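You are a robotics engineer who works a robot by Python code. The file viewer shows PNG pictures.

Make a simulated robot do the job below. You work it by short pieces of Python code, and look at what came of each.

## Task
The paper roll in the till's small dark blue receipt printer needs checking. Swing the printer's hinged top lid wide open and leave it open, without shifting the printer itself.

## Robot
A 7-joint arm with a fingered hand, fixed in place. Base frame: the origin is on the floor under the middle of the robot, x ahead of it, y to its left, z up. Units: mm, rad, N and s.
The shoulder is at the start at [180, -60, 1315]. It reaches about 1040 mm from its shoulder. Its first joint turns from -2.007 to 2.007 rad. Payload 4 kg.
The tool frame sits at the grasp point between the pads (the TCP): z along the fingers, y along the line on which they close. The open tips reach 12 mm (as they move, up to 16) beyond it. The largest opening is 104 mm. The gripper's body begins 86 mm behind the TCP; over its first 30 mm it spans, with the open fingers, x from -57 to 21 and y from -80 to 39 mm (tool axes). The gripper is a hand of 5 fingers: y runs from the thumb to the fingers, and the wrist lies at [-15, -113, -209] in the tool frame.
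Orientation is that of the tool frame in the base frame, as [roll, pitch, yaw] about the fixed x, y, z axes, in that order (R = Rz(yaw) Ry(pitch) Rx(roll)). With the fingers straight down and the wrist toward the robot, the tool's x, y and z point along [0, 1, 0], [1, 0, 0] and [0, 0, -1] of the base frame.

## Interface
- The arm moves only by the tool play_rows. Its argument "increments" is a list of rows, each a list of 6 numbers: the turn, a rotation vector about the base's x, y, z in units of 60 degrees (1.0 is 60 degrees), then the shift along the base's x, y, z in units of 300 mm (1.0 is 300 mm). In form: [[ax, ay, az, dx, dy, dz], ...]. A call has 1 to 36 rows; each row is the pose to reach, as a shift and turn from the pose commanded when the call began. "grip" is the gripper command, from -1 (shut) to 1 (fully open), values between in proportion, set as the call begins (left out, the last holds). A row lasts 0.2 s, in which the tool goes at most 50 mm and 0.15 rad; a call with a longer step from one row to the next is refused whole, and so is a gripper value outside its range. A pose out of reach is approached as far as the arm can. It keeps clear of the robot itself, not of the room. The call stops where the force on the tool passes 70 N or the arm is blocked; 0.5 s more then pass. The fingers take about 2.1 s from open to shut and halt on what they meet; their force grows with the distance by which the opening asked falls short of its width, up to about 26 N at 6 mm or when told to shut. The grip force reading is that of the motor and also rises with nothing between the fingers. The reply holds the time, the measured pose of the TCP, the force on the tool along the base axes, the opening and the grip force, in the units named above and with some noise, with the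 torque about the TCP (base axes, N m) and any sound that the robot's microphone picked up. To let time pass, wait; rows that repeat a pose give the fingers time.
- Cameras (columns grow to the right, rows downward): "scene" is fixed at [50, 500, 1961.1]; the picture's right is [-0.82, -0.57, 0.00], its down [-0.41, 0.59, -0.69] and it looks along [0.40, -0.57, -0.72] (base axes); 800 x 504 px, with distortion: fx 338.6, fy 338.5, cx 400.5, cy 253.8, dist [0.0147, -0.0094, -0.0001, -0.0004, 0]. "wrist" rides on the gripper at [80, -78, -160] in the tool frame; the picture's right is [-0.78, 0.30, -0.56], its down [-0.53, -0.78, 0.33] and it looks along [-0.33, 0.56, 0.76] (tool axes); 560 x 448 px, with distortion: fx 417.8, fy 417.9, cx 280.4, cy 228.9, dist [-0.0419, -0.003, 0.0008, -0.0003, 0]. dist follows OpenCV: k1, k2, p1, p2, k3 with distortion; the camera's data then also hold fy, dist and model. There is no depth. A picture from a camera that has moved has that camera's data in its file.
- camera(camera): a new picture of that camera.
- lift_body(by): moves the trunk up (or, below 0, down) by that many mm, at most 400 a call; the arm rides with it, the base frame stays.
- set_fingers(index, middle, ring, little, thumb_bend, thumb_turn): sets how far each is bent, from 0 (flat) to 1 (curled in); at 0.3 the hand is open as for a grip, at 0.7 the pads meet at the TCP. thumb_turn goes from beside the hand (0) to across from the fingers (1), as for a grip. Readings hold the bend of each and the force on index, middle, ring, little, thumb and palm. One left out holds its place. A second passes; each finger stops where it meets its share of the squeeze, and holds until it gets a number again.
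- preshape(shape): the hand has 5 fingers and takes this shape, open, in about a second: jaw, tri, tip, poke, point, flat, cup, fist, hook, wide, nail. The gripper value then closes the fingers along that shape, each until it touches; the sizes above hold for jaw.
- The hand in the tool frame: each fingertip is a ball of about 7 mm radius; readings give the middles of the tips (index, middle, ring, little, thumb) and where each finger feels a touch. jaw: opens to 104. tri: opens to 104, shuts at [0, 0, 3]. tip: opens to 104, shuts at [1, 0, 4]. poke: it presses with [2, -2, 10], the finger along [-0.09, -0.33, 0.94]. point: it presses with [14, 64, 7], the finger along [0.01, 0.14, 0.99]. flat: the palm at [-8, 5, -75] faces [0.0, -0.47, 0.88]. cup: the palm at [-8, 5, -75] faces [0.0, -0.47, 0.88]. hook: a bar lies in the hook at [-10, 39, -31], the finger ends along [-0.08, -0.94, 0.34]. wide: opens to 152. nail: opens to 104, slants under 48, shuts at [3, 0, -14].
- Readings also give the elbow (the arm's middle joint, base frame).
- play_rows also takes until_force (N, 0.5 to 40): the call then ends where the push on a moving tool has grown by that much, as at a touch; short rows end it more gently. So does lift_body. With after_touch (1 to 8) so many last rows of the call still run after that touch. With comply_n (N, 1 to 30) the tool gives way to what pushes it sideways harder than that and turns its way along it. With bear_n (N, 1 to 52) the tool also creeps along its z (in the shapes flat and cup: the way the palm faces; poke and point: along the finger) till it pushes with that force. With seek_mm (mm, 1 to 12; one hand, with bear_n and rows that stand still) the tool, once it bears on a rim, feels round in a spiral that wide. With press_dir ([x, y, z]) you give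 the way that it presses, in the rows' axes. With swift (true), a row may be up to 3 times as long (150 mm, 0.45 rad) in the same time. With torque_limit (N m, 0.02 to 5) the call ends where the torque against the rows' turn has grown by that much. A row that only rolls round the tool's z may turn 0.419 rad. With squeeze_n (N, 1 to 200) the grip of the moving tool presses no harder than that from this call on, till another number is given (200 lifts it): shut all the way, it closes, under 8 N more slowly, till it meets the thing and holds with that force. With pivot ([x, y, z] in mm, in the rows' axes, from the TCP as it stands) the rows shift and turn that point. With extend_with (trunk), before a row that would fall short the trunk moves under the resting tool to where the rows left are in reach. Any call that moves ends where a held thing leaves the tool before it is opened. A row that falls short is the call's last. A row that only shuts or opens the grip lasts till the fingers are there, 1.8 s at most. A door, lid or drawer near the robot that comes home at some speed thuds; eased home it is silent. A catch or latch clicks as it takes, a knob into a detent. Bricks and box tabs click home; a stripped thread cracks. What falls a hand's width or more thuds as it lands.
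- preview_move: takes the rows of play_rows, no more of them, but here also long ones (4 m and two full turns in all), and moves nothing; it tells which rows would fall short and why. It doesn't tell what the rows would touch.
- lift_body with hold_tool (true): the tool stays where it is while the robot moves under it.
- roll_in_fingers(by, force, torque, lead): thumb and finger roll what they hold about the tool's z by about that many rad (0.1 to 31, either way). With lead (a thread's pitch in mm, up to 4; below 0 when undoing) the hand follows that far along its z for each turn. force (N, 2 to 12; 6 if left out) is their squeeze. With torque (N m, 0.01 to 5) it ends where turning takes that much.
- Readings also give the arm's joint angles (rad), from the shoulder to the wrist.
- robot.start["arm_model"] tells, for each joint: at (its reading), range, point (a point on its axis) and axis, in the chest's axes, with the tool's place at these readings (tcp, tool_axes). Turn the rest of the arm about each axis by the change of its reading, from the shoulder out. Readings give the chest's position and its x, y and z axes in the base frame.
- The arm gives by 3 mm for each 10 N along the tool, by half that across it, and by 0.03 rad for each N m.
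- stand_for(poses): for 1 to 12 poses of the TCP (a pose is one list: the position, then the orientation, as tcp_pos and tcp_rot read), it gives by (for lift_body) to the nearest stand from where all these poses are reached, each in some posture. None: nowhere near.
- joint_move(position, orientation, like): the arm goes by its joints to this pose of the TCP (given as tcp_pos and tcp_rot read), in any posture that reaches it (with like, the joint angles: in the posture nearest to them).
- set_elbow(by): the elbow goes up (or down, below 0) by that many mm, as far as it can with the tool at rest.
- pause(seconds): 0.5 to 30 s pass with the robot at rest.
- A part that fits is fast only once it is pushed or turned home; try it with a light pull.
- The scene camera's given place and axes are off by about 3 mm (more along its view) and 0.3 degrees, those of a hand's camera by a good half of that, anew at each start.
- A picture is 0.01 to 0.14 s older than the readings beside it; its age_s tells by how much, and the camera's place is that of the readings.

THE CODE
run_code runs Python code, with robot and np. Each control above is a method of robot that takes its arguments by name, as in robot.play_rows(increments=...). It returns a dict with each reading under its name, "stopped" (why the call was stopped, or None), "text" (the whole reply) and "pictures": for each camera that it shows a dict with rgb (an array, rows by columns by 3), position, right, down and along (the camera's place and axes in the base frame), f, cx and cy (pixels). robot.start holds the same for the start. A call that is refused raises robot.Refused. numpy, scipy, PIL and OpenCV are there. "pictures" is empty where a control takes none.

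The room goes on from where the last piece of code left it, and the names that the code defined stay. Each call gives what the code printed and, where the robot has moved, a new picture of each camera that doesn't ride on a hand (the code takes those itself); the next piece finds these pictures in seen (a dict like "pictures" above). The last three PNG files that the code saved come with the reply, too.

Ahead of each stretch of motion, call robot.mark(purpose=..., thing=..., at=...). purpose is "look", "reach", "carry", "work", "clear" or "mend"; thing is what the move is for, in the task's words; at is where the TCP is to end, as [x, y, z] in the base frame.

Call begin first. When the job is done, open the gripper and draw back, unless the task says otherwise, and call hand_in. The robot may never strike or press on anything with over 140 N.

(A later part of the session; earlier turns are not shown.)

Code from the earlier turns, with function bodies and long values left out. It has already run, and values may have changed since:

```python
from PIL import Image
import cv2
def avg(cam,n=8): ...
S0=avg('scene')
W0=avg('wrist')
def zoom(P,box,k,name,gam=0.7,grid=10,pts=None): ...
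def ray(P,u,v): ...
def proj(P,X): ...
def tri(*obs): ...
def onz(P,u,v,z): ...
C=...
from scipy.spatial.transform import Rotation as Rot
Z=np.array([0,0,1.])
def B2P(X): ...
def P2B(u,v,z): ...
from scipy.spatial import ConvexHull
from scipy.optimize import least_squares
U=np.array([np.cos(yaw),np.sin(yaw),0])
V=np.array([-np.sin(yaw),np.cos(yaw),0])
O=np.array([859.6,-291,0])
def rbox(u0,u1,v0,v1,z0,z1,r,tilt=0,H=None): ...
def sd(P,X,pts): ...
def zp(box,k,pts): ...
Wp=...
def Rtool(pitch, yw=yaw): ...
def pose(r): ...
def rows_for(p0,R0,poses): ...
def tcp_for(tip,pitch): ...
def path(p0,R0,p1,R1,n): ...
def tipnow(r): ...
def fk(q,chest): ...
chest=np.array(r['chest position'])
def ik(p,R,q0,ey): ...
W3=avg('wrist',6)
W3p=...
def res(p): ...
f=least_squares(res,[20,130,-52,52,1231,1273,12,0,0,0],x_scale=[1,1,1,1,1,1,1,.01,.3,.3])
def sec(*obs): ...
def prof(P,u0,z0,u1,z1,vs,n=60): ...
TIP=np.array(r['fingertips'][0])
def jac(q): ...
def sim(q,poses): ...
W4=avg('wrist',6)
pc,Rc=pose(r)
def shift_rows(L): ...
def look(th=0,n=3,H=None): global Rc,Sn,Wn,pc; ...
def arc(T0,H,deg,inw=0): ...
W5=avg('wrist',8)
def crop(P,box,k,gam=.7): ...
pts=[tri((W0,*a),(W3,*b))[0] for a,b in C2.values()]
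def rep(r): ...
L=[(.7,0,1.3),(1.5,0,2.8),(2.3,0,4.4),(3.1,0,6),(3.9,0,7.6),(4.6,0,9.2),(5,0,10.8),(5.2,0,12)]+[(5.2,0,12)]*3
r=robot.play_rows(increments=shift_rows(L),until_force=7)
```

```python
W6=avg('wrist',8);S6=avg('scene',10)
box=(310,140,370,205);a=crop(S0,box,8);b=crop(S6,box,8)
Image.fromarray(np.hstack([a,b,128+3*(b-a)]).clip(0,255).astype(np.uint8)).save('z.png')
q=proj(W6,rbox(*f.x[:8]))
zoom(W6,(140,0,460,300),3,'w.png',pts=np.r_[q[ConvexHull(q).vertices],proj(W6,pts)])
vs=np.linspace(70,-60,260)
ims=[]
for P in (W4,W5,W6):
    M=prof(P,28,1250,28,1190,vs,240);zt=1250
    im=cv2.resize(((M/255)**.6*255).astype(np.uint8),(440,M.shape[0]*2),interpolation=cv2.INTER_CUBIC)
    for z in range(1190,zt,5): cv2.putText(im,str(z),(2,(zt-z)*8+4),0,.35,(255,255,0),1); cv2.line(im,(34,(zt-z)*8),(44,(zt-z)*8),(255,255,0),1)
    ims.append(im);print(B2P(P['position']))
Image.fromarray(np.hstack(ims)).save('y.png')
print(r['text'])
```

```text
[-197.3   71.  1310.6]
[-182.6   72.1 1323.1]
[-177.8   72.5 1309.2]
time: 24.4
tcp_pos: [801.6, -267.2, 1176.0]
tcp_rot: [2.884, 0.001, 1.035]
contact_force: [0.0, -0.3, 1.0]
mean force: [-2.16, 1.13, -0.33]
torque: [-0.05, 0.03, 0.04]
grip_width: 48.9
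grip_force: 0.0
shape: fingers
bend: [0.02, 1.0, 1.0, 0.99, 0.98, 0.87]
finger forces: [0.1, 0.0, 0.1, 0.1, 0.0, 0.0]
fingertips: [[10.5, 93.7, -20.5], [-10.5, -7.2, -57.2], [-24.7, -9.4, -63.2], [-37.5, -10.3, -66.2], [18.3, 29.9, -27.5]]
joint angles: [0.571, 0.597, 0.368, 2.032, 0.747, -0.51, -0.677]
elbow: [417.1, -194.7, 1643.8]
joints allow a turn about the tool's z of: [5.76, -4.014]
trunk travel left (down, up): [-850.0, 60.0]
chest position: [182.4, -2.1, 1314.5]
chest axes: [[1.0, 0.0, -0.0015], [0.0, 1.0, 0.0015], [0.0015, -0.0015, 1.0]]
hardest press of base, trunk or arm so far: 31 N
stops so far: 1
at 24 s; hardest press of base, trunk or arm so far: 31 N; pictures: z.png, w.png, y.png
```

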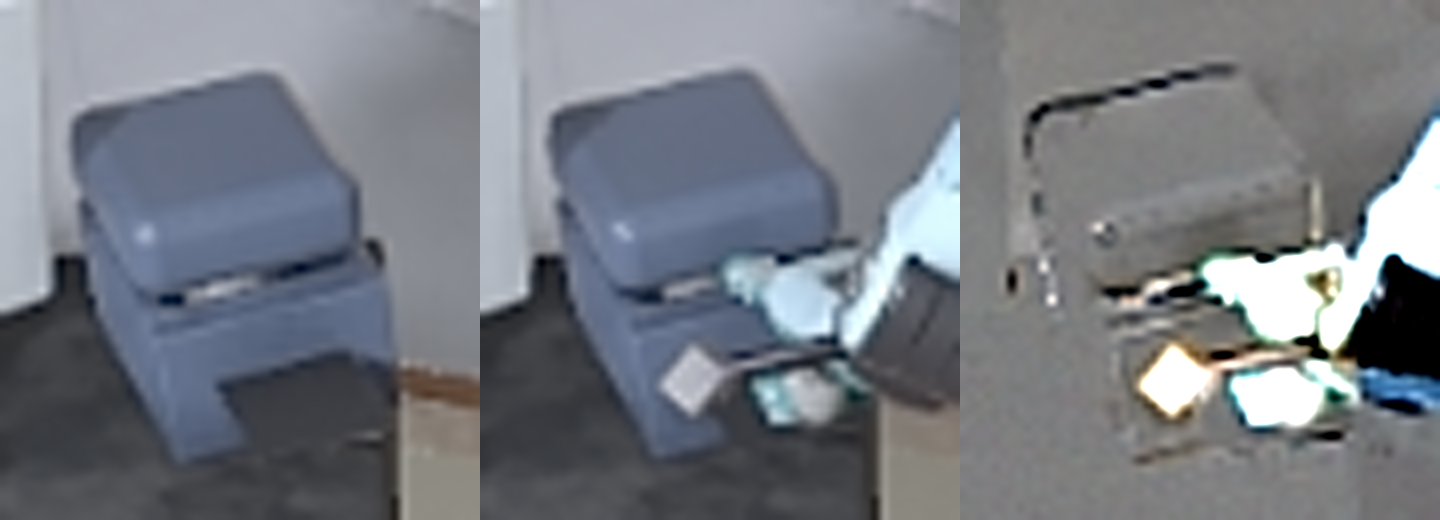

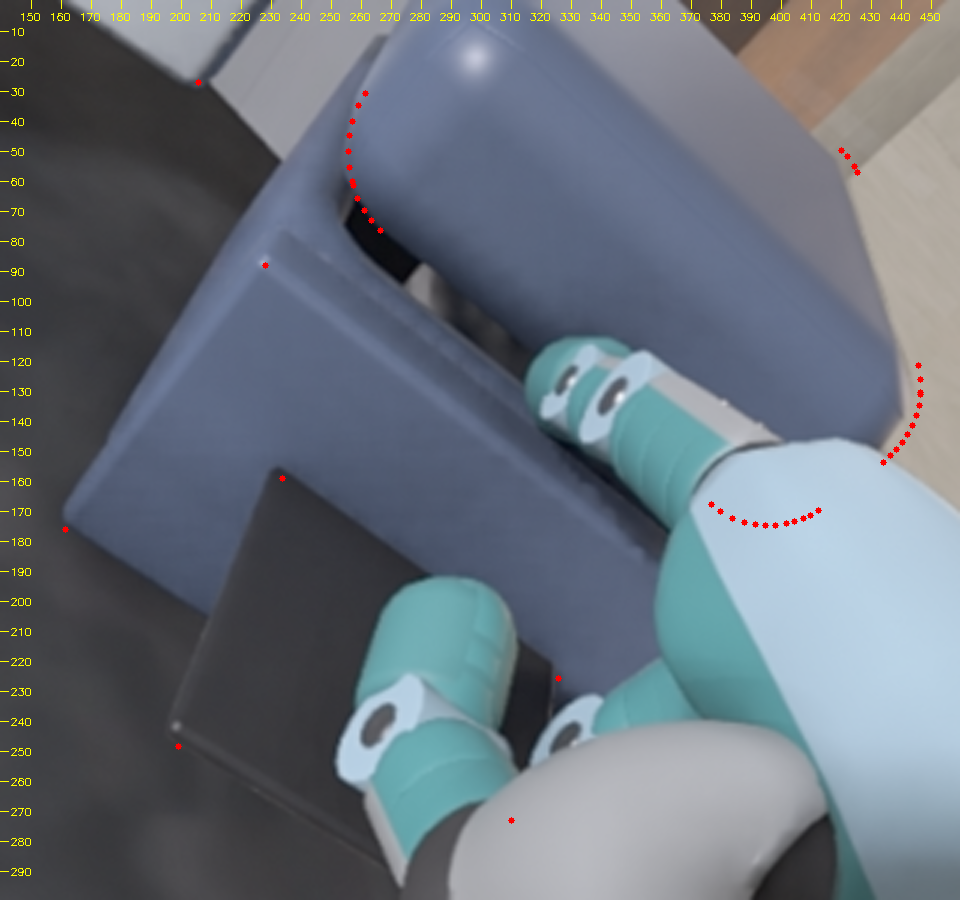

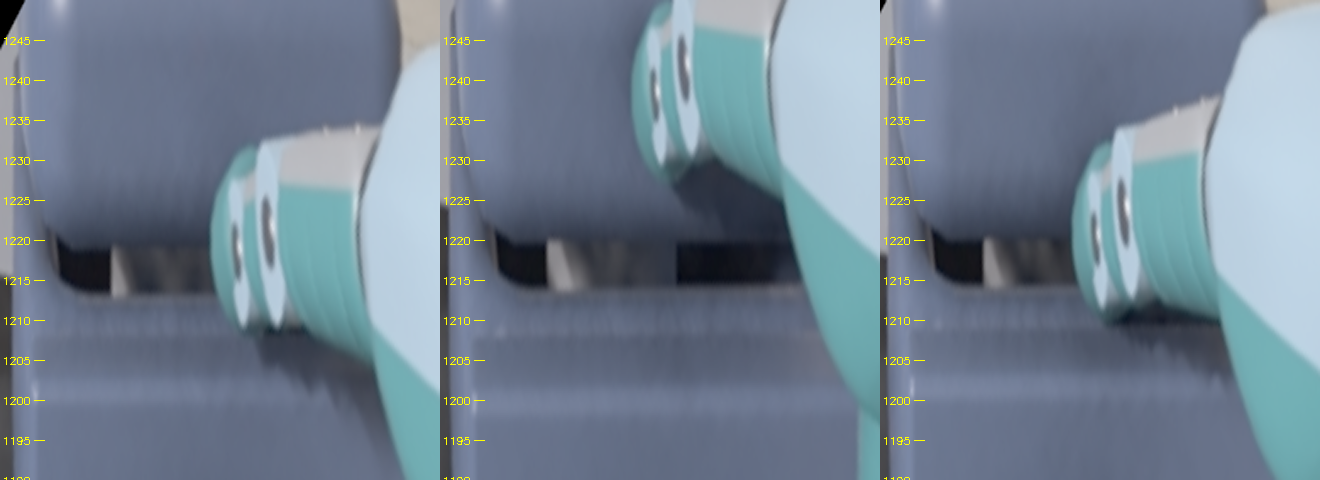

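```python
r=robot.pause(seconds=0.6); rep(r); print(r['text'])
# screen's near edge, from two hand pictures / scene with its offset removed
Sc=dict(S0,cx=S0['cx']+0.2,cy=S0['cy']-1.9)
print('screen top corner',B2P(tri((Sc,313.5,137.5),(W0,268,28))[0]),'bottom',B2P(tri((Sc,316,177),(W0,215,115))[0]))
for k,(a,b) in C.items(): 
    X,e=tri((Sc,*a),(W0,*b));print(k,B2P(X),e)
```

```text
t 25.0 tip [  24.5    2.5 1223.5] tcp [ -62.4   -8.9 1176.1] F(u,v,z) [-0.9  -0.46 -0.1 ] mean tqV -0.053 ff [1.6, 0.1, 0.0, 0.0, 0.1, 0.0] tipTool [11.5, 96.1, -23.7] elbow [417.1, -194.7, 1643.8]
touch [array([  31.4,   -0.9, 1226.9]), None, None, None, None]
stopped: None []
time: 25.0
tcp_pos: [801.3, -266.9, 1176.1]
tcp_rot: [2.884, 0.001, 1.035]
contact_force: [-1.8, 0.1, 0.0]
mean force: [-1.01, 0.06, -0.1]
torque: [-0.02, -0.05, -0.02]
grip_width: 50.9
grip_force: 0.6
shape: fingers
bend: [0.0, 1.0, 1.0, 0.99, 0.98, 0.87]
finger forces: [1.6, 0.1, 0.0, 0.0, 0.1, 0.0]
fingertips: [[11.5, 96.1, -23.7], [-10.5, -7.2, -57.2], [-24.7, -9.4, -63.2], [-37.5, -10.3, -66.2], [18.3, 29.9, -27.5]]
touch: [[8.1, 103.7, -25.2], -, -, -, -]
joint angles: [0.571, 0.597, 0.368, 2.032, 0.747, -0.51, -0.675]
elbow: [417.1, -194.7, 1643.8]
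trunk travel left (down, up): [-850.0, 60.0]
chest position: [182.3, -2.0, 1314.5]
chest axes: [[1.0, 0.0, -0.0014], [0.0, 1.0, 0.0015], [0.0014, -0.0015, 1.0]]
hardest press of base, trunk or arm so far: 31 N
stops so far: 1
screen top corner [  55.2   79.3 1375.3] bottom [ 110.5   91.6 1181.5]
botFL [   6.6   60.7 1141.2] [0.1, 0.1]
topFL [   7.8   60.5 1212.5] [0.0, 0.0]
trayBL [   7.    37.3 1179.6] [0.5, 0.5]
trayBR [   8.8  -31.3 1178.5] [0.5, 0.5]
trayFR [ -56.2  -28.8 1171.5] [0.9, 0.9]
lidFL [  34.8   53.  1252.3] [1.5, 1.5]
scrBR [ 110.5   91.6 1181.5] [0.1, 0.1]
topFR [   8.2  -54.2 1213.6] [2.0, 2.0]
lidBL [ 136.9   54.5 1261.4] [1.6, 1.6]
lidBR [ 134.9  -43.2 1262. ] [0.2, 0.2]
gapL [  32.1   50.6 1217.2] [2.3, 2.3]
gapR [  33.   -43.7 1216.1] [0.5, 0.5]
lidFR [  31.   -43.7 1258.6] [1.4, 1.4]
scrTR [  55.2   79.3 1375.3] [0.2, 0.2]
tillBR [ 160.3  -96.9 1137.3] [0.5, 0.5]
at 25 s; hardest press of base, trunk or arm so far: 31 N; pictures: scene
```

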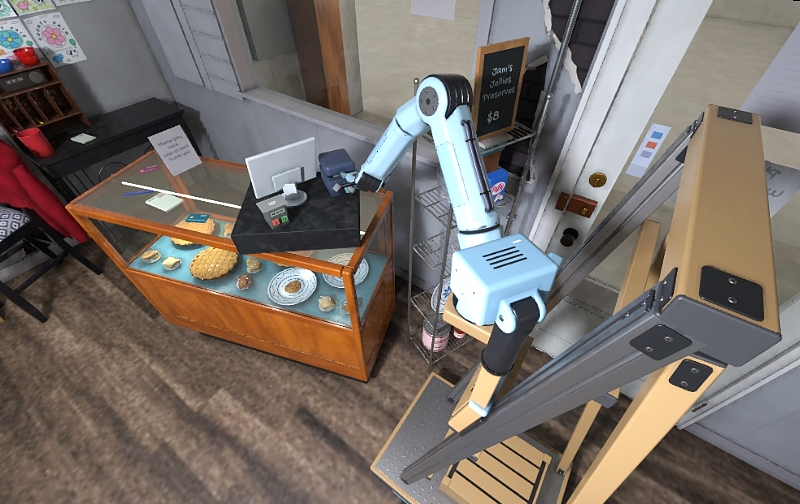

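```python
W7=avg('wrist',8);S7=avg('scene',10)
box=(310,140,370,205);a=crop(S6,box,8);b=crop(S7,box,8)
Image.fromarray(np.hstack([a,b,128+3*(b-a)]).clip(0,255).astype(np.uint8)).save('z.png')
box=(150,0,460,260);a=crop(W6,box,2);b=crop(W7,box,2)
Image.fromarray(np.vstack([np.hstack([a,b]),np.hstack([128+3*(b-a),b*0])]).clip(0,255).astype(np.uint8)).save('w.png')
```

```text
at 25 s; hardest press of base, trunk or arm so far: 31 N; pictures: z.png, w.png
```

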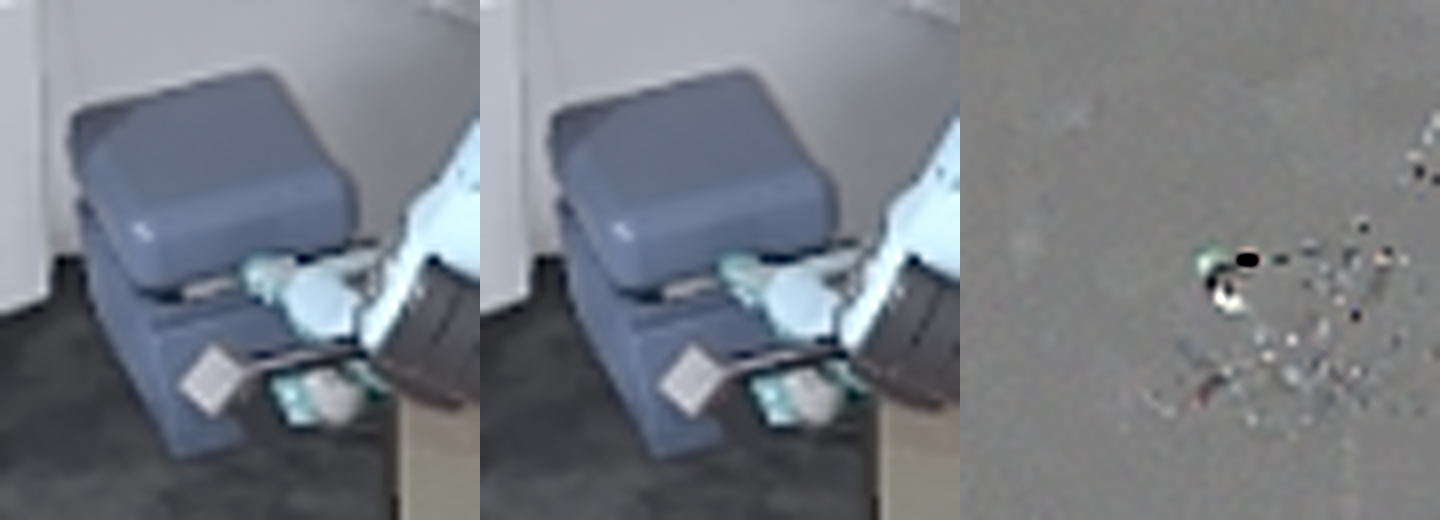

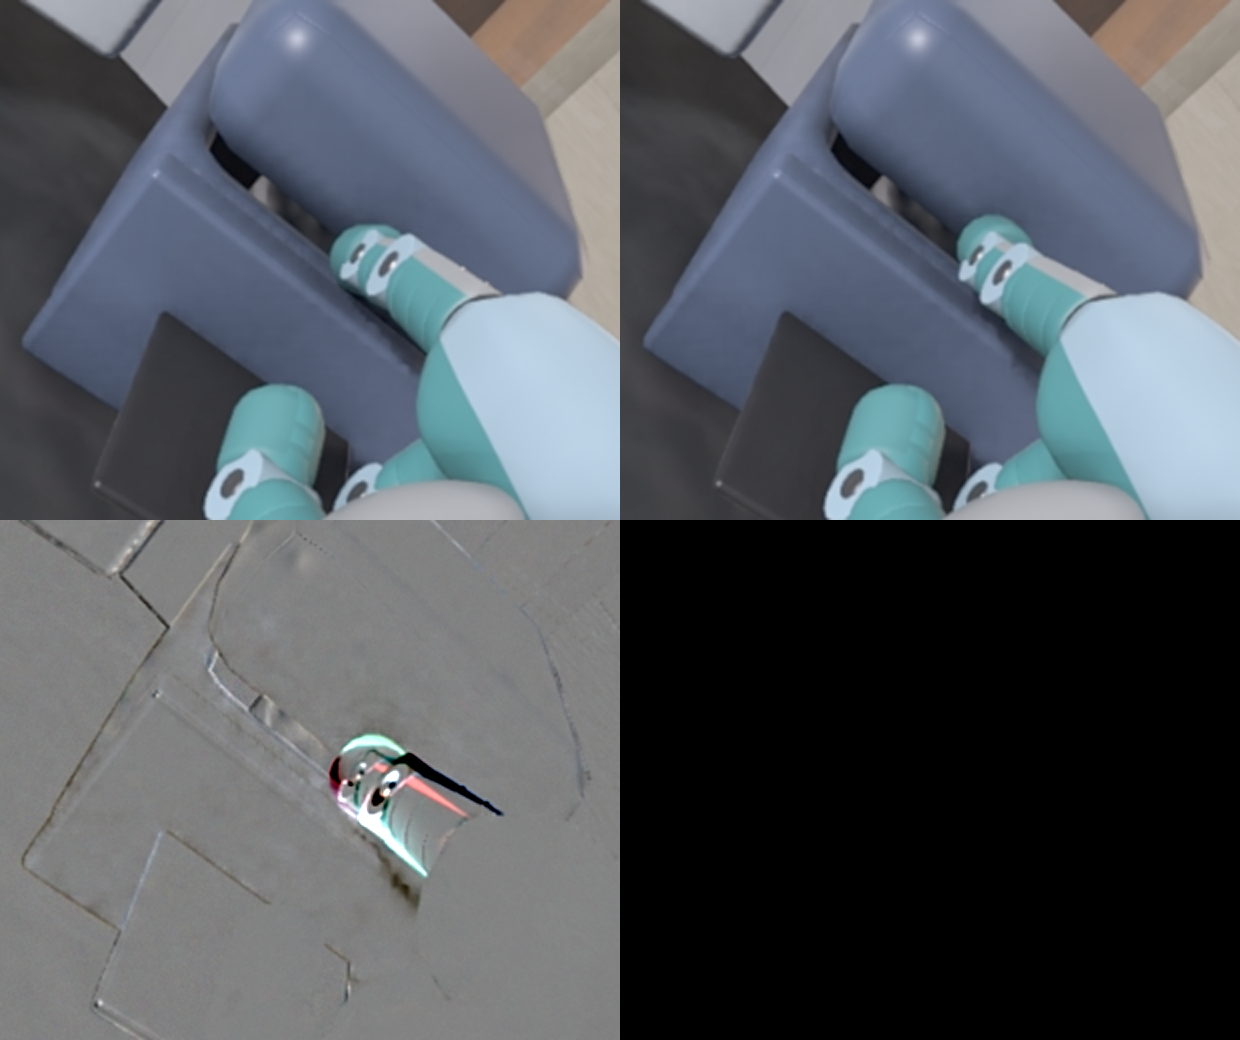

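```python
pc,Rc=pose(r)
def poleclear(pts):
    best=1e9
    for a,b in ((pts[1],pts[3]),(pts[3],pts[4]),(pts[4],pts[5])):
        for s in np.linspace(0,1,15):
            X=a+(b-a)*s
            for P in ((430,-355),(651,-455)):
                best=min(best,np.linalg.norm([X[0]-P[0],X[1]-P[1],max(0,X[2]-1540)]))
    return round(best)
print('clearance figure at the bump',poleclear(fk([1.197,0.698,1.119,2.215,0.696,-0.826,-1.009],chest)[0]))
from scipy.interpolate import PchipInterpolator
def spline(keys,n,ease=True):
    # keys: (u,v,z,pitch) of the TCP
    K=np.array(keys,float);d=np.r_[0,np.cumsum(np.linalg.norm(np.diff(K,axis=0)*[1,1,1,3],axis=1))];F=PchipInterpolator(d/d[-1],K)
    s=np.arange(1,n+1)/n
    if ease: s=s*s*(3-2*s)
    return [(P2B(*k[:3]),Rtool(k[3])) for k in F(s)]
def turn(p,R,H,deg):
    Q=Rot.from_rotvec(V*np.radians(deg)).as_matrix();h=P2B(H[0],0,H[1]);return h+Q@(p-h),Q@R
u,v,z=B2P(pc)
up=spline([(u,v,z,75),(u-12,v,z+8,75),(u-12,v,1235,76),(0,-8,1285,78),(88,-8,1295,80)],12)
pg,Rg=P2B(91,-8,1236),Rtool(80)
seq=up+path(*up[-1],pg,Rg,5)+[turn(pg,Rg,(147,1218),a) for a in range(4,33,4)]
for (q,pts),(p,R) in zip(sim(r['joint angles'],seq),seq):
    print(B2P(p),'tip',B2P(p+R@TIP),'cam',B2P(p+R@np.array([80,-78,-160])),q.round(2),poleclear(pts))
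print(robot.preview_move(increments=rows_for(pc,Rc,seq))['text'])
for P,px in ((W5,(257,29)),(W4,(268,8))): print('body back left',B2P(onz(P,*px,1213)))
```

```text
clearance figure at the bump 75
[ -67.7   -8.9 1178.4] tip [  18.5    3.2 1227.3] cam [-184.4   71.1 1312.8] [ 0.58  0.59  0.37  2.04  0.74 -0.51 -0.67] 172
[ -74.4   -8.9 1186.8] tip [  11.8    3.2 1235.7] cam [-191.1   71.1 1321.2] [ 0.58  0.57  0.37  2.06  0.75 -0.5  -0.67] 176
[ -74.4   -8.9 1207.1] tip [  12.1    3.2 1255.5] cam [-190.4   71.1 1342.2] [ 0.56  0.52  0.34  2.05  0.82 -0.45 -0.73] 185
[ -74.4   -8.9 1233.4] tip [  12.6    3.2 1280.8] cam [-188.9   71.1 1369.6] [ 0.52  0.46  0.29  2.03  0.93 -0.37 -0.82] 197
[ -63.9   -8.7 1254. ] tip [  23.6    3.4 1300.5] cam [-176.9   71.3 1391.5] [ 0.45  0.44  0.21  1.97  1.09 -0.3  -0.96] 206
[ -34.9   -8.3 1272.7] tip [  53.1    3.8 1318.2] cam [-146.3   71.7 1411.6] [ 0.34  0.46  0.05  1.86  1.41 -0.2  -1.26] 218
[  -2.8   -8.  1284.4] tip [  85.8    4.1 1328.8] cam [-112.5   72.  1424.5] [ 0.33  0.51  0.02  1.74  1.88 -0.18 -1.75] 220
[  23.7   -8.  1289.4] tip [ 112.8    4.1 1332.8] cam [ -84.4   72.  1430.8] [ 0.45  0.56  0.17  1.63  2.02 -0.26 -1.95] 203
[  48.4   -8.  1292.8] tip [ 137.9    4.1 1335.3] cam [ -58.4   72.  1435.2] [ 0.51  0.62  0.27  1.53  2.1  -0.33 -2.08] 185
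[  68.9   -8.  1294.5] tip [ 158.7    4.1 1336.3] cam [ -36.7   72.  1437.7] [ 0.55  0.67  0.33  1.44  2.15 -0.38 -2.17] 171
[  82.9   -8.  1295. ] tip [ 172.9    4.1 1336.3] cam [ -22.    72.  1438.8] [ 0.57  0.71  0.36  1.37  2.17 -0.42 -2.22] 161
[  88.   -8. 1295.] tip [ 178.1    4.1 1336.2] cam [ -16.6   72.  1439. ] [ 0.57  0.72  0.38  1.35  2.18 -0.43 -2.24] 157
[  88.3   -8.  1288.9] tip [ 178.4    4.1 1330. ] cam [ -16.3   72.  1432.9] [ 0.56  0.73  0.36  1.35  2.17 -0.42 -2.22] 158
[  89.1   -8.  1274.2] tip [ 179.2    4.1 1315.4] cam [ -15.5   72.  1418.3] [ 0.55  0.74  0.33  1.37  2.15 -0.39 -2.19] 159
[  89.9   -8.  1256.8] tip [ 180.1    4.1 1297.9] cam [ -14.7   72.  1400.8] [ 0.53  0.75  0.3   1.38  2.12 -0.36 -2.14] 160
[  90.7   -8.  1242.1] tip [ 180.8    4.1 1283.3] cam [ -13.9   72.  1386.2] [ 0.51  0.77  0.26  1.39  2.1  -0.33 -2.1 ] 163
[  91.   -8. 1236.] tip [ 181.1    4.1 1277.2] cam [ -13.6   72.  1380. ] [ 0.5   0.77  0.24  1.39  2.09 -0.31 -2.09] 164
[  92.4   -8.  1239.9] tip [ 185.2    4.1 1274.7] cam [  -1.9   72.  1390.8] [ 0.58  0.81  0.39  1.31  2.18 -0.45 -2.26] 140
[  94.1   -8.  1243.6] tip [ 189.     4.1 1271.9] cam [  10.5   72.  1400.8] [ 0.62  0.85  0.48  1.23  2.26 -0.57 -2.39] 124
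[  96.    -8.  1247.2] tip [ 192.7    4.1 1268.8] cam [  23.6   72.  1409.9] [ 0.63  0.9   0.55  1.13  2.32 -0.7  -2.49] 117
[  98.1   -8.  1250.7] tip [ 196.1    4.1 1265.5] cam [  37.3   72.  1418. ] [ 0.63  0.95  0.59  1.02  2.37 -0.82 -2.58] 116
[ 100.5   -8.  1254.1] tip [ 199.3    4.1 1261.9] cam [  51.5   72.  1425.2] [ 0.61  1.    0.62  0.89  2.4  -0.95 -2.65] 123
[ 103.2   -8.  1257.2] tip [ 202.2    4.1 1258.2] cam [  66.2   72.  1431.3] [ 0.58  1.07  0.64  0.72  2.43 -1.1  -2.73] 135
[ 106.    -8.  1260.2] tip [ 204.9    4.1 1254.2] cam [  81.3   72.  1436.5] [ 0.51  1.16  0.65  0.48  2.46 -1.27 -2.83] 158
[ 109.    -8.  1262.9] tip [ 207.3    4.1 1250.1] cam [  96.7   72.  1440.5] [ 0.4   1.32  0.65  0.06  2.46 -1.52 -2.97] 190
every row is in reach
fingertips at the last pose, as now bent (base frame): [[1041.0, -393.0, 1249.0], [958.0, -369.0, 1318.0], [951.0, -382.0, 1324.0], [945.0, -393.0, 1328.0], [992.0, -357.0, 1277.0]]
body back left [ 131.2   62.8 1213. ]
body back left [ 125.3   63.4 1213. ]
at 25 s; hardest press of base, trunk or arm so far: 31 N; pictures: scene
```

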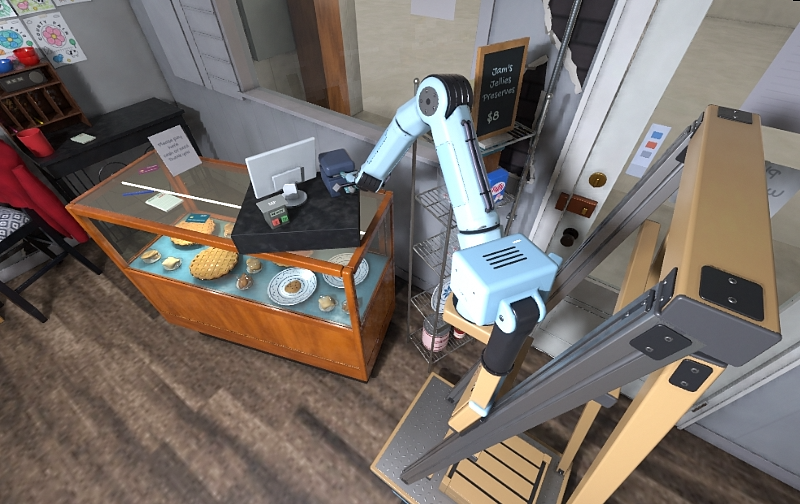

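```python
up=spline([(u,v,z,75),(u-12,v,z+8,75),(u-12,v,1235,76),(0,-8,1287,78),(86,-8,1297,80)],17)
robot.mark(purpose='mend',thing="printer's top lid",at=up[-1][0].round().tolist())
r=robot.play_rows(increments=rows_for(pc,Rc,up)); rep(r); print(r['joint angles'],poleclear(fk(r['joint angles'],chest)[0]))
W8=avg('wrist',5)
if r['stopped'] is None:
    robot.mark(purpose='reach',thing="printer's top lid",at=pg.round().tolist())
    r=robot.preshape(shape='wide'); print(r['text'])
W9=avg('wrist',5);S9=avg('scene',5);pc,Rc=pose(r)
x=f.x[:8].copy();x[:2]+=3.5
q=proj(W8,rbox(*x));zoom(W8,(0,0,560,448),2,'y.png',grid=20,pts=q[ConvexHull(q).vertices])
zoom(W9,(0,0,560,448),2,'w.png',grid=20)
zoom(S9,(290,90,410,210),8,'z.png')
```

```text
t 29.0 tip [ 177.1    3.9 1337.6] tcp [  86.7   -7.4 1297.1] F(u,v,z) [0.92 1.01 0.8 ]  tqV -0.027 ff [0.0, 0.1, 0.1, 0.1, 0.1, 0.0] tipTool [11.5, 96.1, -23.7] elbow [442.3, -219.9, 1614.8]
stopped: None []
[0.602, 0.712, 0.431, 1.372, 2.1, -0.443, -2.173] 154
time: 29.9
tcp_pos: [930.7, -341.7, 1296.9]
tcp_rot: [2.962, -0.004, 1.036]
contact_force: [0.4, 0.0, 1.1]
torque: [0.0, 0.0, 0.03]
grip_width: 126.1
grip_force: 0.2
shape: wide
bend: [0.14, 0.21, 0.21, 0.18, 0.0, 0.81]
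finger forces: [0.0, 0.0, 0.0, 0.0, 0.0, 0.0]
fingertips: [[5.9, 83.0, -14.4], [-10.3, 75.0, -9.3], [-28.8, 72.7, -11.1], [-46.4, 65.7, -25.3], [2.7, -80.6, -10.9]]
joint angles: [0.602, 0.712, 0.433, 1.37, 2.101, -0.445, -2.176]
elbow: [442.3, -219.9, 1614.8]
trunk travel left (down, up): [-850.0, 60.0]
chest position: [182.5, -2.2, 1314.1]
chest axes: [[1.0, 0.0, -0.0016], [0.0, 1.0, 0.0016], [0.0016, -0.0016, 1.0]]
hardest press of base, trunk or arm so far: 31 N
stops so far: 1
at 30 s; hardest press of base, trunk or arm so far: 31 N; pictures: scene, y.png, w.png, z.png
```

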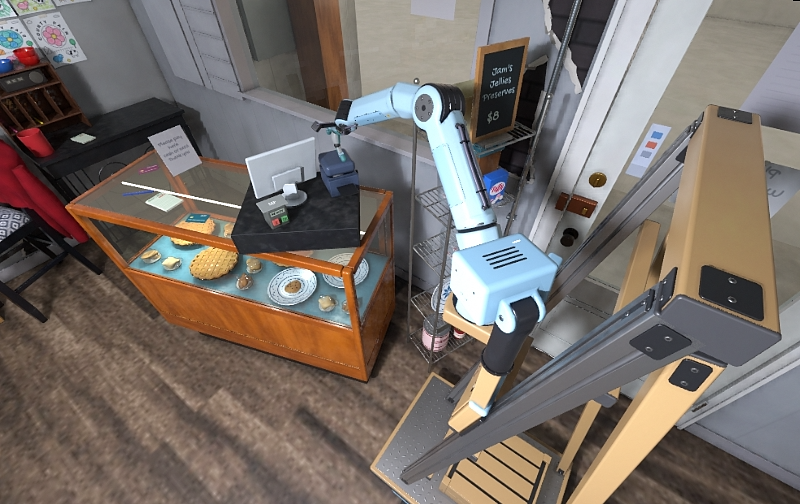

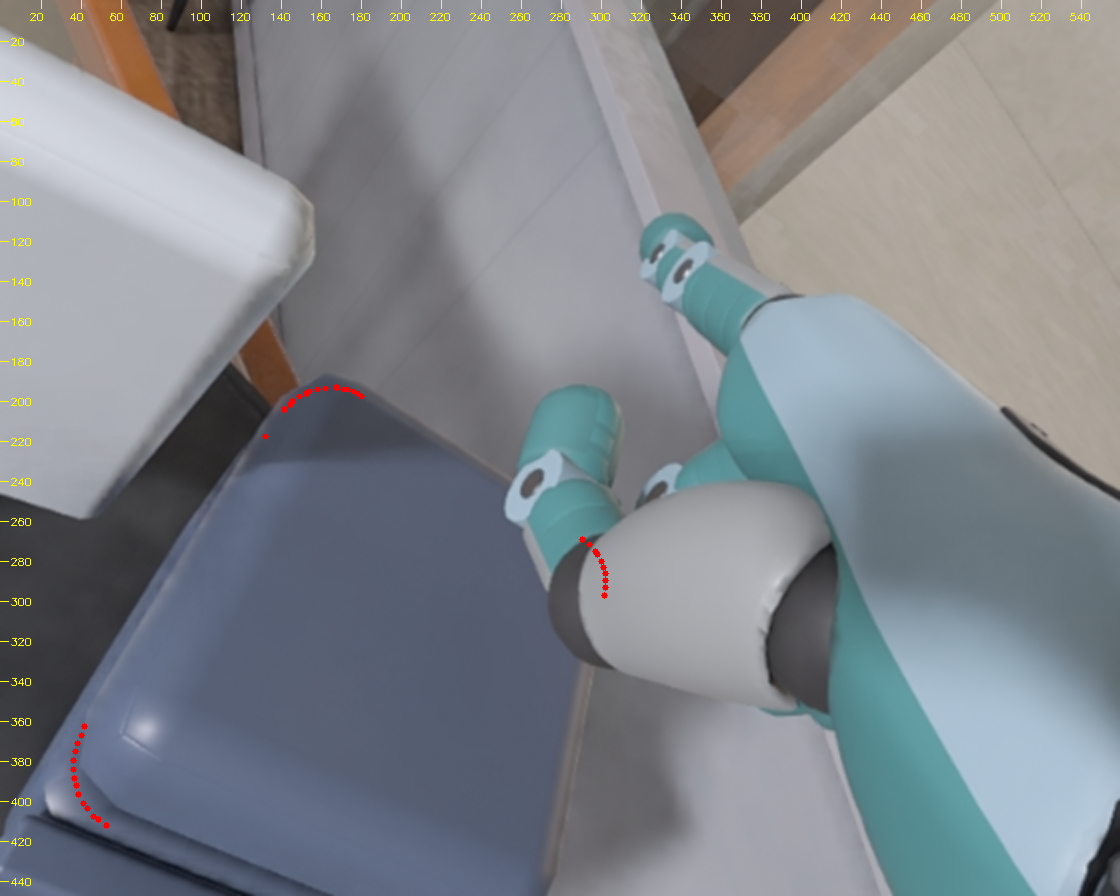

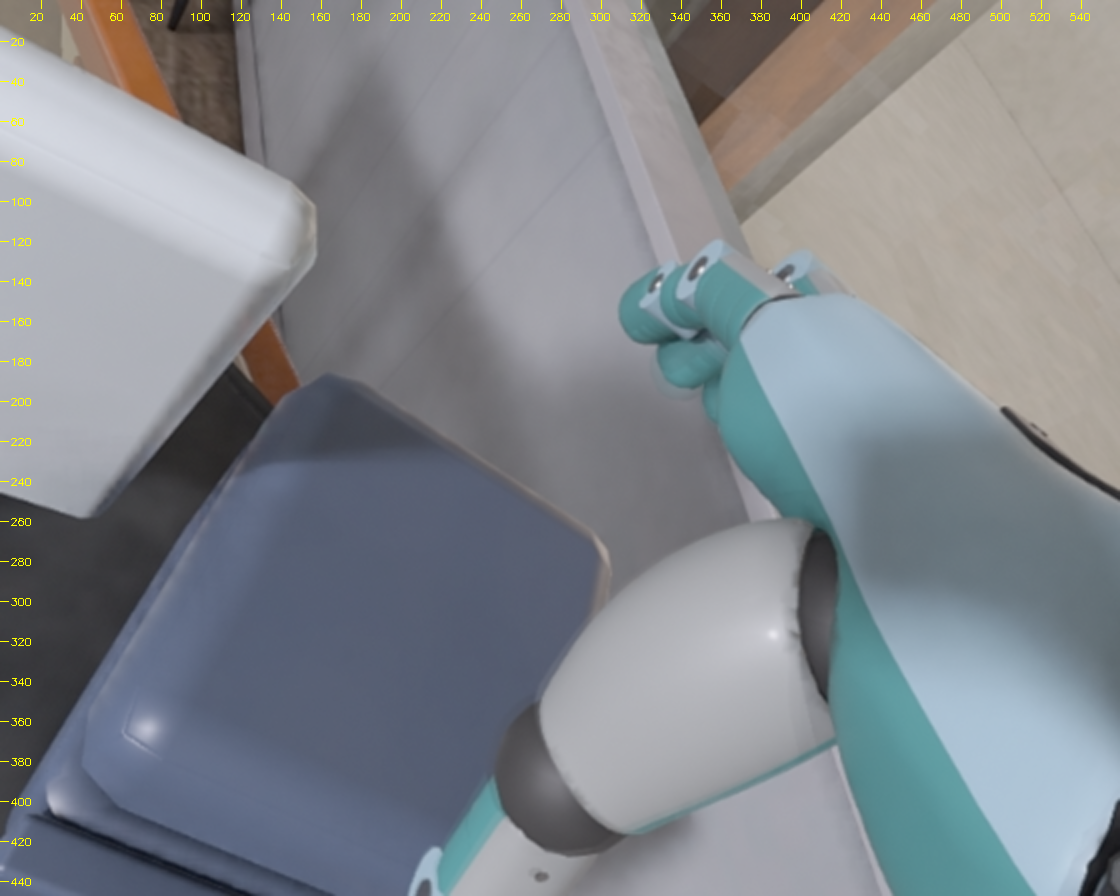

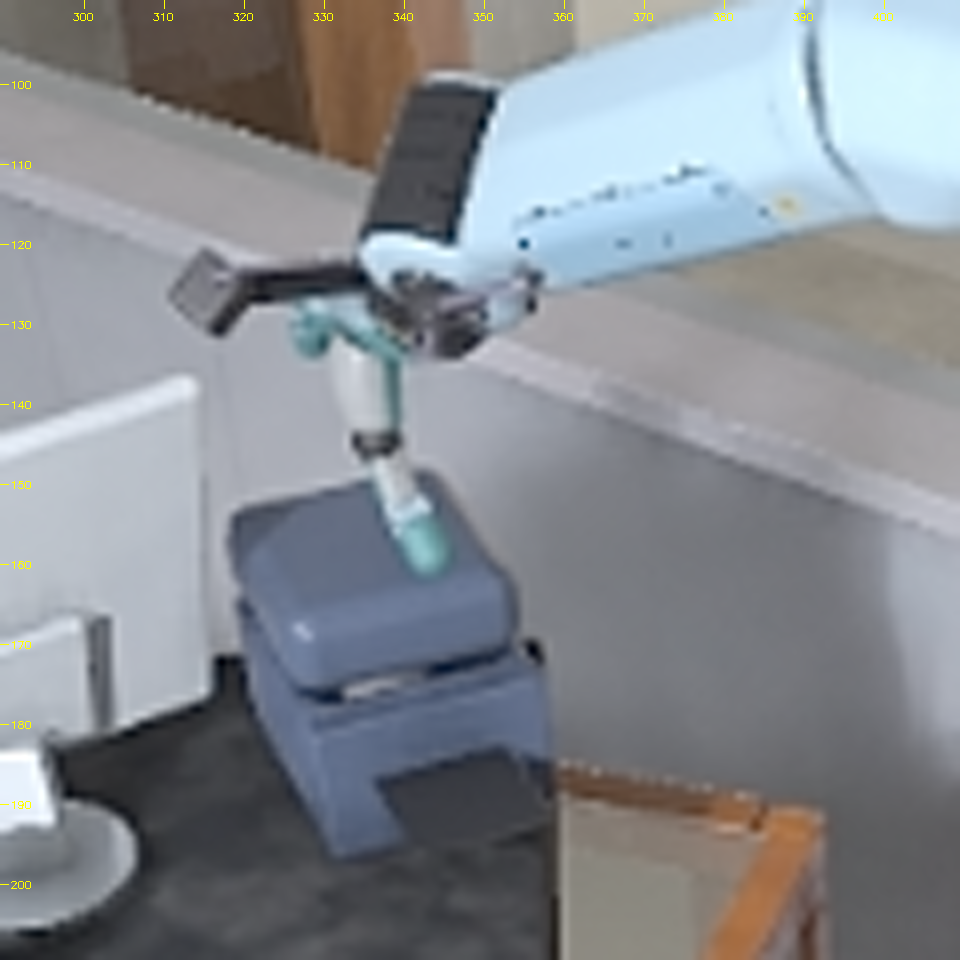

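```python
import itertools
def cbox(u0,u1,v0,v1,z0,z1,c,tilt=0,H=(147,1218),du=0):
    P=[]
    for su,sv,sz in itertools.product((0,1),repeat=3):
        cor=np.array([(u0,u1)[su],(v0,v1)[sv],(z0,z1)[sz]]);inw=np.array([1-2*su,1-2*sv,1-2*sz])*c
        for k in range(3):
            m=np.ones(3);m[k]=0;P.append(cor+inw*m)
    P=np.array(P);a=P[:,0]-H[0];b=P[:,2]-H[1];ct,s_=np.cos(tilt),np.sin(tilt)
    return O+np.outer(H[0]+a*ct+b*s_+du,U)+np.outer(P[:,1],V)+np.outer(H[1]-a*s_+b*ct,Z)
W9p=[(163,186.5),(181,191),(240,230),(296,267),(304,277),(304.5,290),(142,196),(135,207),(90,284),(45,355),(41,378),(60,402),(110,423),(165,446)]
W8p=[(294,340),(285,395),(278,437)]
def res(p):
    X=cbox(*p[:7]);X2=cbox(*p[:7],du=p[7])
    return np.r_[sd(W0,X,Wp)*1.1,sd(W3,X,W3p)*.8,sd(W9,X2,W9p)*.55,sd(W8,X2,W8p)*.55,(p[7]-3.5)*.7]
g=least_squares(res,[27,148,-50,61,1217,1263,9,3.5]);print(g.x.round(1),g.fun.round(1))
q=proj(W9,cbox(*g.x[:7],du=g.x[7]));zoom(W9,(0,150,340,448),3,'w.png',grid=20,pts=q)
q=proj(W3,cbox(*g.x[:7]));zoom(W3,(100,40,350,330),4,'z.png',pts=q)
print('screen corner',B2P(tri((W0,270,29),(W9,157,108))[0]))
```

```text
[  26.2  148.8  -51.2   62.8 1216.2 1261.6    9.1    7.3] [-0.2 -1.3 -2.2 -0.9 -0.8 -1.5 -0.6 -0.5  0.1 -0.3 -0.6 -1.3  0.8  1.3
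  1.8  1.7 -1.3 -0.6 -1.2  0.5  0.6  0.6  0.2  0.3 -1.8 -0.3  0.7  0.9
 -0.1  0.3 -0.2 -1.1 -0.7 -0.9 -0.7 -0.2 -0.2 -0.6  0.6  0.7  0.5  0.4
  0.4  0.5  2.3  1.8  0.4  0.9  0.  -0.1 -0.   0.   0.   0.9  1.5  2.7]
screen corner [  58.2   78.1 1375.6]
at 30 s; hardest press of base, trunk or arm so far: 31 N; pictures: w.png, z.png
```

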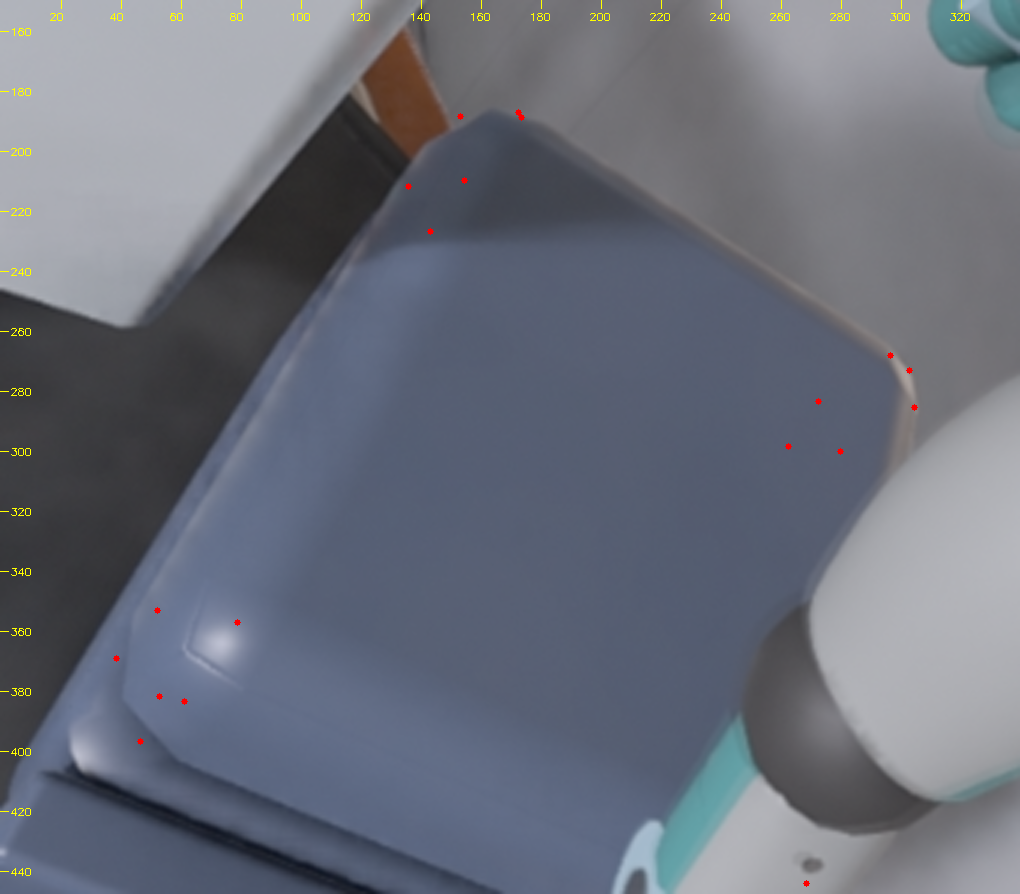

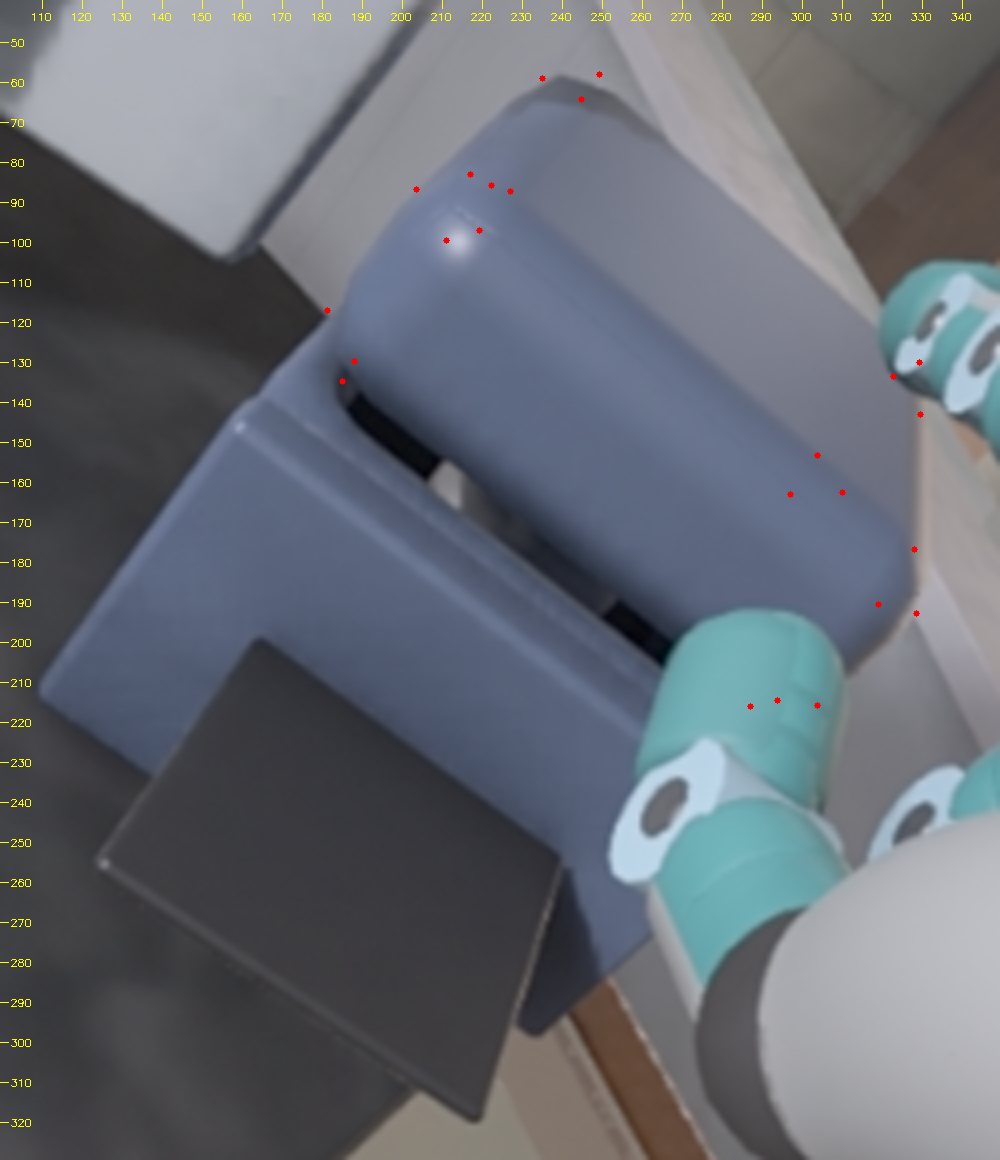

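```python
pg,Rg=P2B(93,-7,1231.5),Rtool(82)
robot.mark(purpose='reach',thing="printer's top lid",at=pg.round().tolist())
seq=[]
for s in [.04,.11,.19,.27,.35,.43,.51,.59,.67,.75,.82,.89,.95,.99,1,1]:
    h=min(1,s*2.5);p=pc+(pg-pc)*np.array([h,h,s]);seq.append((p,Rot.from_rotvec(Rot.from_matrix(Rg@Rc.T).as_rotvec()*h).as_matrix()@Rc))
r=robot.play_rows(increments=rows_for(pc,Rc,seq),grip=1,until_force=3); rep(r)
pc,Rc=pose(r);print([B2P(pc+Rc@np.array(t)) for t in r['fingertips']],r['fingertips'],r['grip_width'],r['joint angles'],poleclear(fk(r['joint angles'],chest)[0]))
W10=avg('wrist',5);S10=avg('scene',5)
zoom(W10,(0,0,560,448),2,'w.png',grid=20,pts=proj(W10,cbox(*g.x[:7],du=5)))
zoom(S10,(290,100,410,220),8,'z.png')
```

```text
t 33.5 tip [ 170.3   -1.7 1267.1] tcp [  91.5   -8.2 1241.8] F(u,v,z) [-2.71 -0.33  0.3 ]  tqV -0.014 ff [0.1, 0.1, 0.1, 0.0, 2.3, 0.0] tipTool [6.5, 81.5, -14.3] elbow [464.9, -223.6, 1587.4]
touch [None, None, None, None, array([  32.2,   -9.2, 1259. ])]
stopped: stopped in row 13: the force on the tool changed by as much as was asked; the commanded pose now lies on the row's line, as far along as the tool got []
[array([ 170.3,   -1.7, 1267.1]), array([ 172.2,  -18.3, 1266.2]), array([ 171.4,  -36.4, 1270. ]), array([ 163.3,  -53. , 1288.8]), array([   5.1,   -9.4, 1245.6])] [[6.5, 81.5, -14.3], [-10.1, 83.2, -13.2], [-28.2, 82.9, -17.1], [-44.8, 77.4, -36.8], [-1.0, -85.1, -15.5]] 151.7 [0.572, 0.787, 0.387, 1.358, 2.079, -0.417, -2.147] 145
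at 33 s; hardest press of base, trunk or arm so far: 31 N; pictures: scene, w.png, z.png
```

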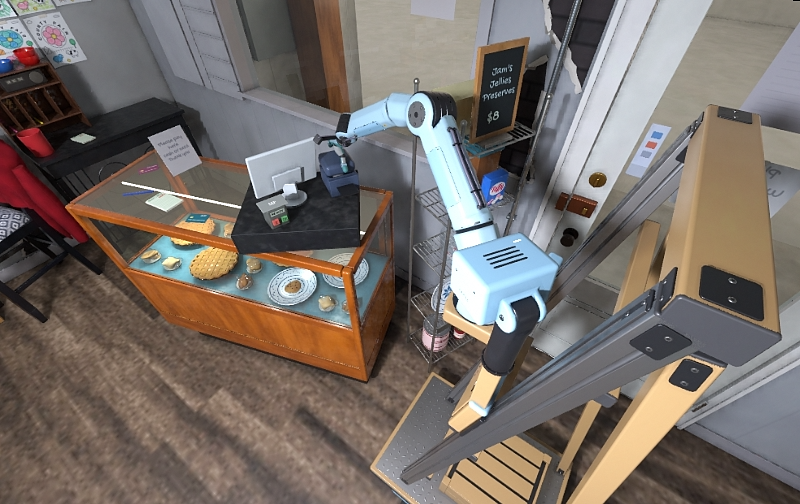

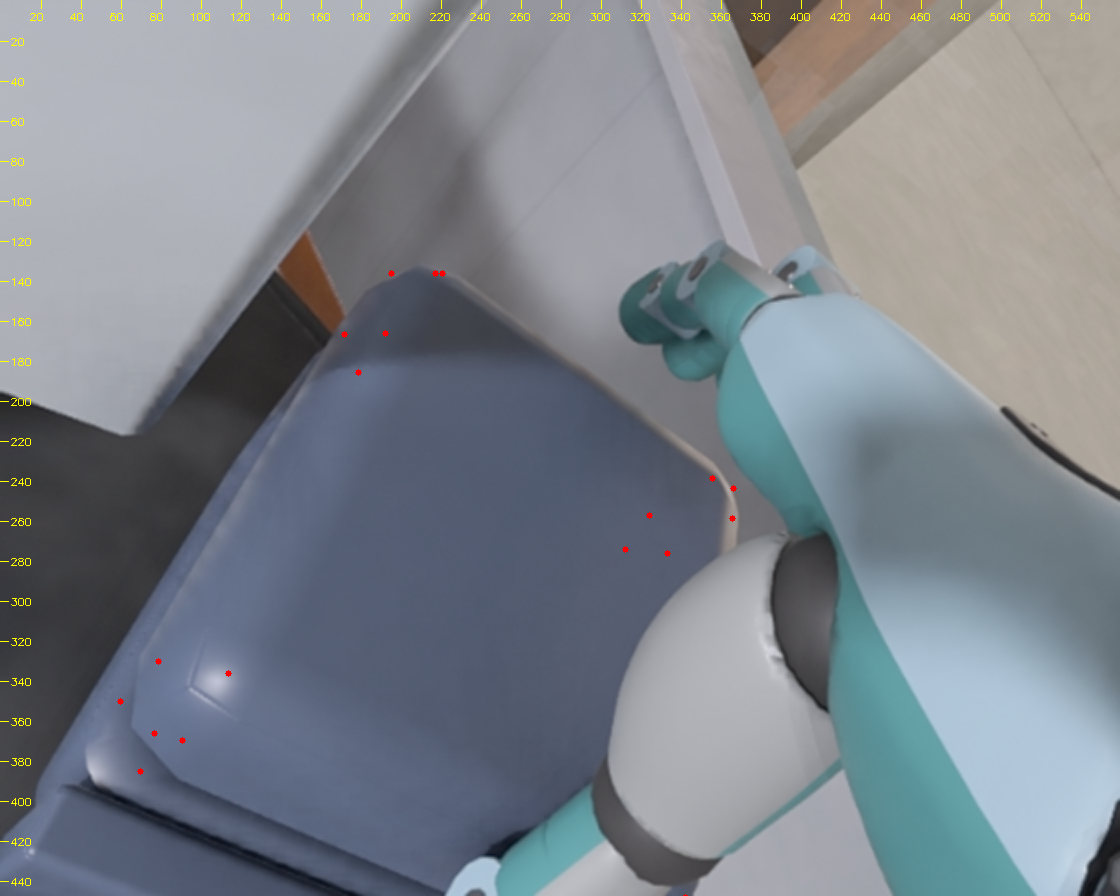

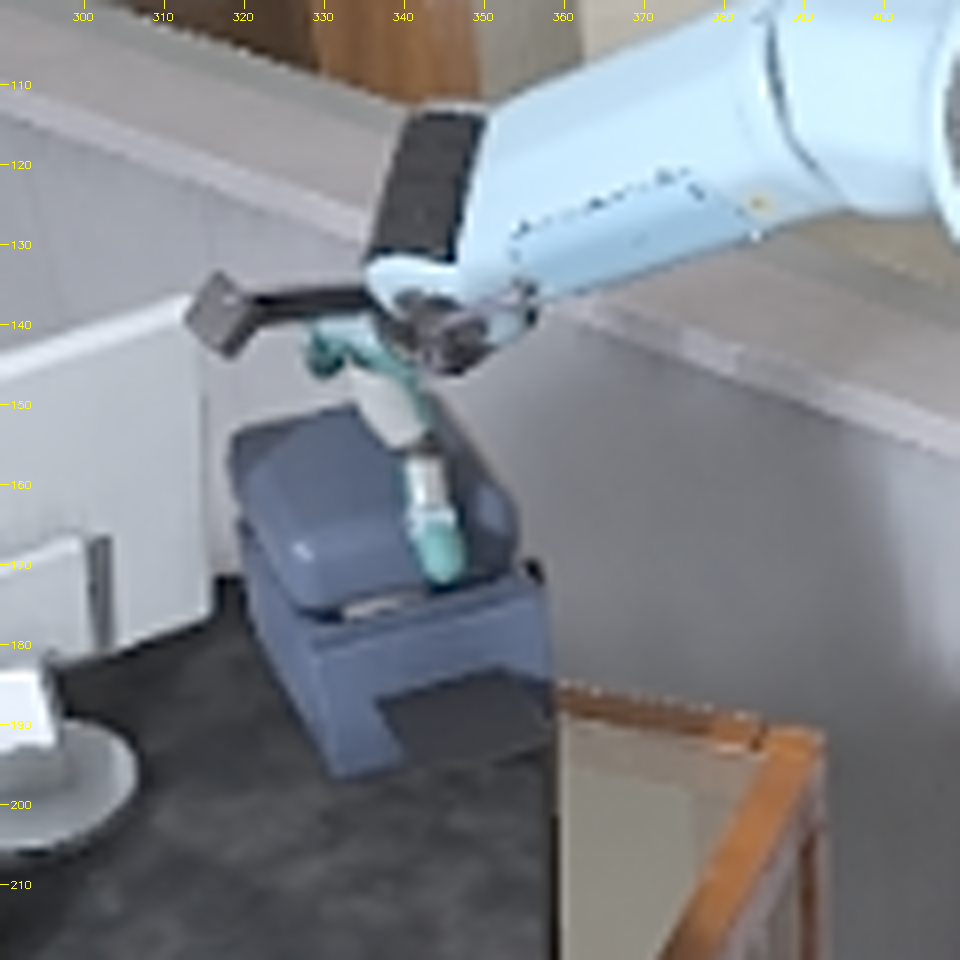

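```python
zoom(S0,(355,75,425,150),12,'z.png')
zoom(W0,(170,240,440,448),4,'w.png')
p00,R00=pose(robot.start)
for k,a,b in [('thIP',(398.7,133.5),(231,415)),('thMCP',(395.5,122),(300,378)),('iPIP',(373,113),(317,182)),('iDIP',(371,120),(293.5,192))]:
    X,e=tri((Sc,*a),(W0,*b));print('jaw',k,(R00.T@(X-p00)).round(1),e)
S10c=dict(S10,cx=S0['cx']+0.2,cy=S0['cy']-1.9)
for k,a,b in [('thIP',(343,163.5),(238,448)),('thMCP',(343,155.5),(318,420))]:
    X,e=tri((S10c,*a),(W10,*b));print('wide',k,(Rc.T@(X-pc)).round(1),B2P(X),e)
# markers lie on the side of the finger: cut the rays with planes of constant tool x
def onx(P,p,R,px,x):
    o,d=ray(P,*px);o=R.T@(o-p);d=R.T@d;return (o+d*(x-o[0])/d[0]).round(1)
print('jaw thumb IP',onx(W0,p00,R00,(231,415),12),'index PIP',onx(W0,p00,R00,(317,182),21),'DIP',onx(W0,p00,R00,(293.5,192),18))
print('wide thumb IP',onx(W10,pc,Rc,(238,448),12),'index PIP',onx(W10,pc,Rc,(350,134),21),'DIP',onx(W10,pc,Rc,(328,143),18))
```

```text
jaw thIP [  5.4 -51.7  -9.5] [0.9, 0.9]
jaw thMCP [  1.1 -37.4 -40.4] [0.7, 0.7]
jaw iPIP [ 30.8  21.1 -62.8] [2.0, 2.0]
jaw iDIP [ 26.4  34.2 -36.4] [2.0, 2.0]
wide thIP [  6.  -61.8 -29.9] [  26.3   -2.4 1263. ] [4.5, 4.5]
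wide thMCP [ -2.  -48.6 -55.2] [  35.9  -10.4 1289.9] [3.5, 3.5]
jaw thumb IP [ 12.  -53.3 -21.6] index PIP [ 21.   37.7 -43.3] DIP [ 18.   48.7 -17.3]
wide thumb IP [ 12.  -63.  -31.6] index PIP [ 21.   62.2 -55.5] DIP [ 18.   76.  -32.3]
at 33 s; hardest press of base, trunk or arm so far: 31 N; pictures: z.png, w.png
```

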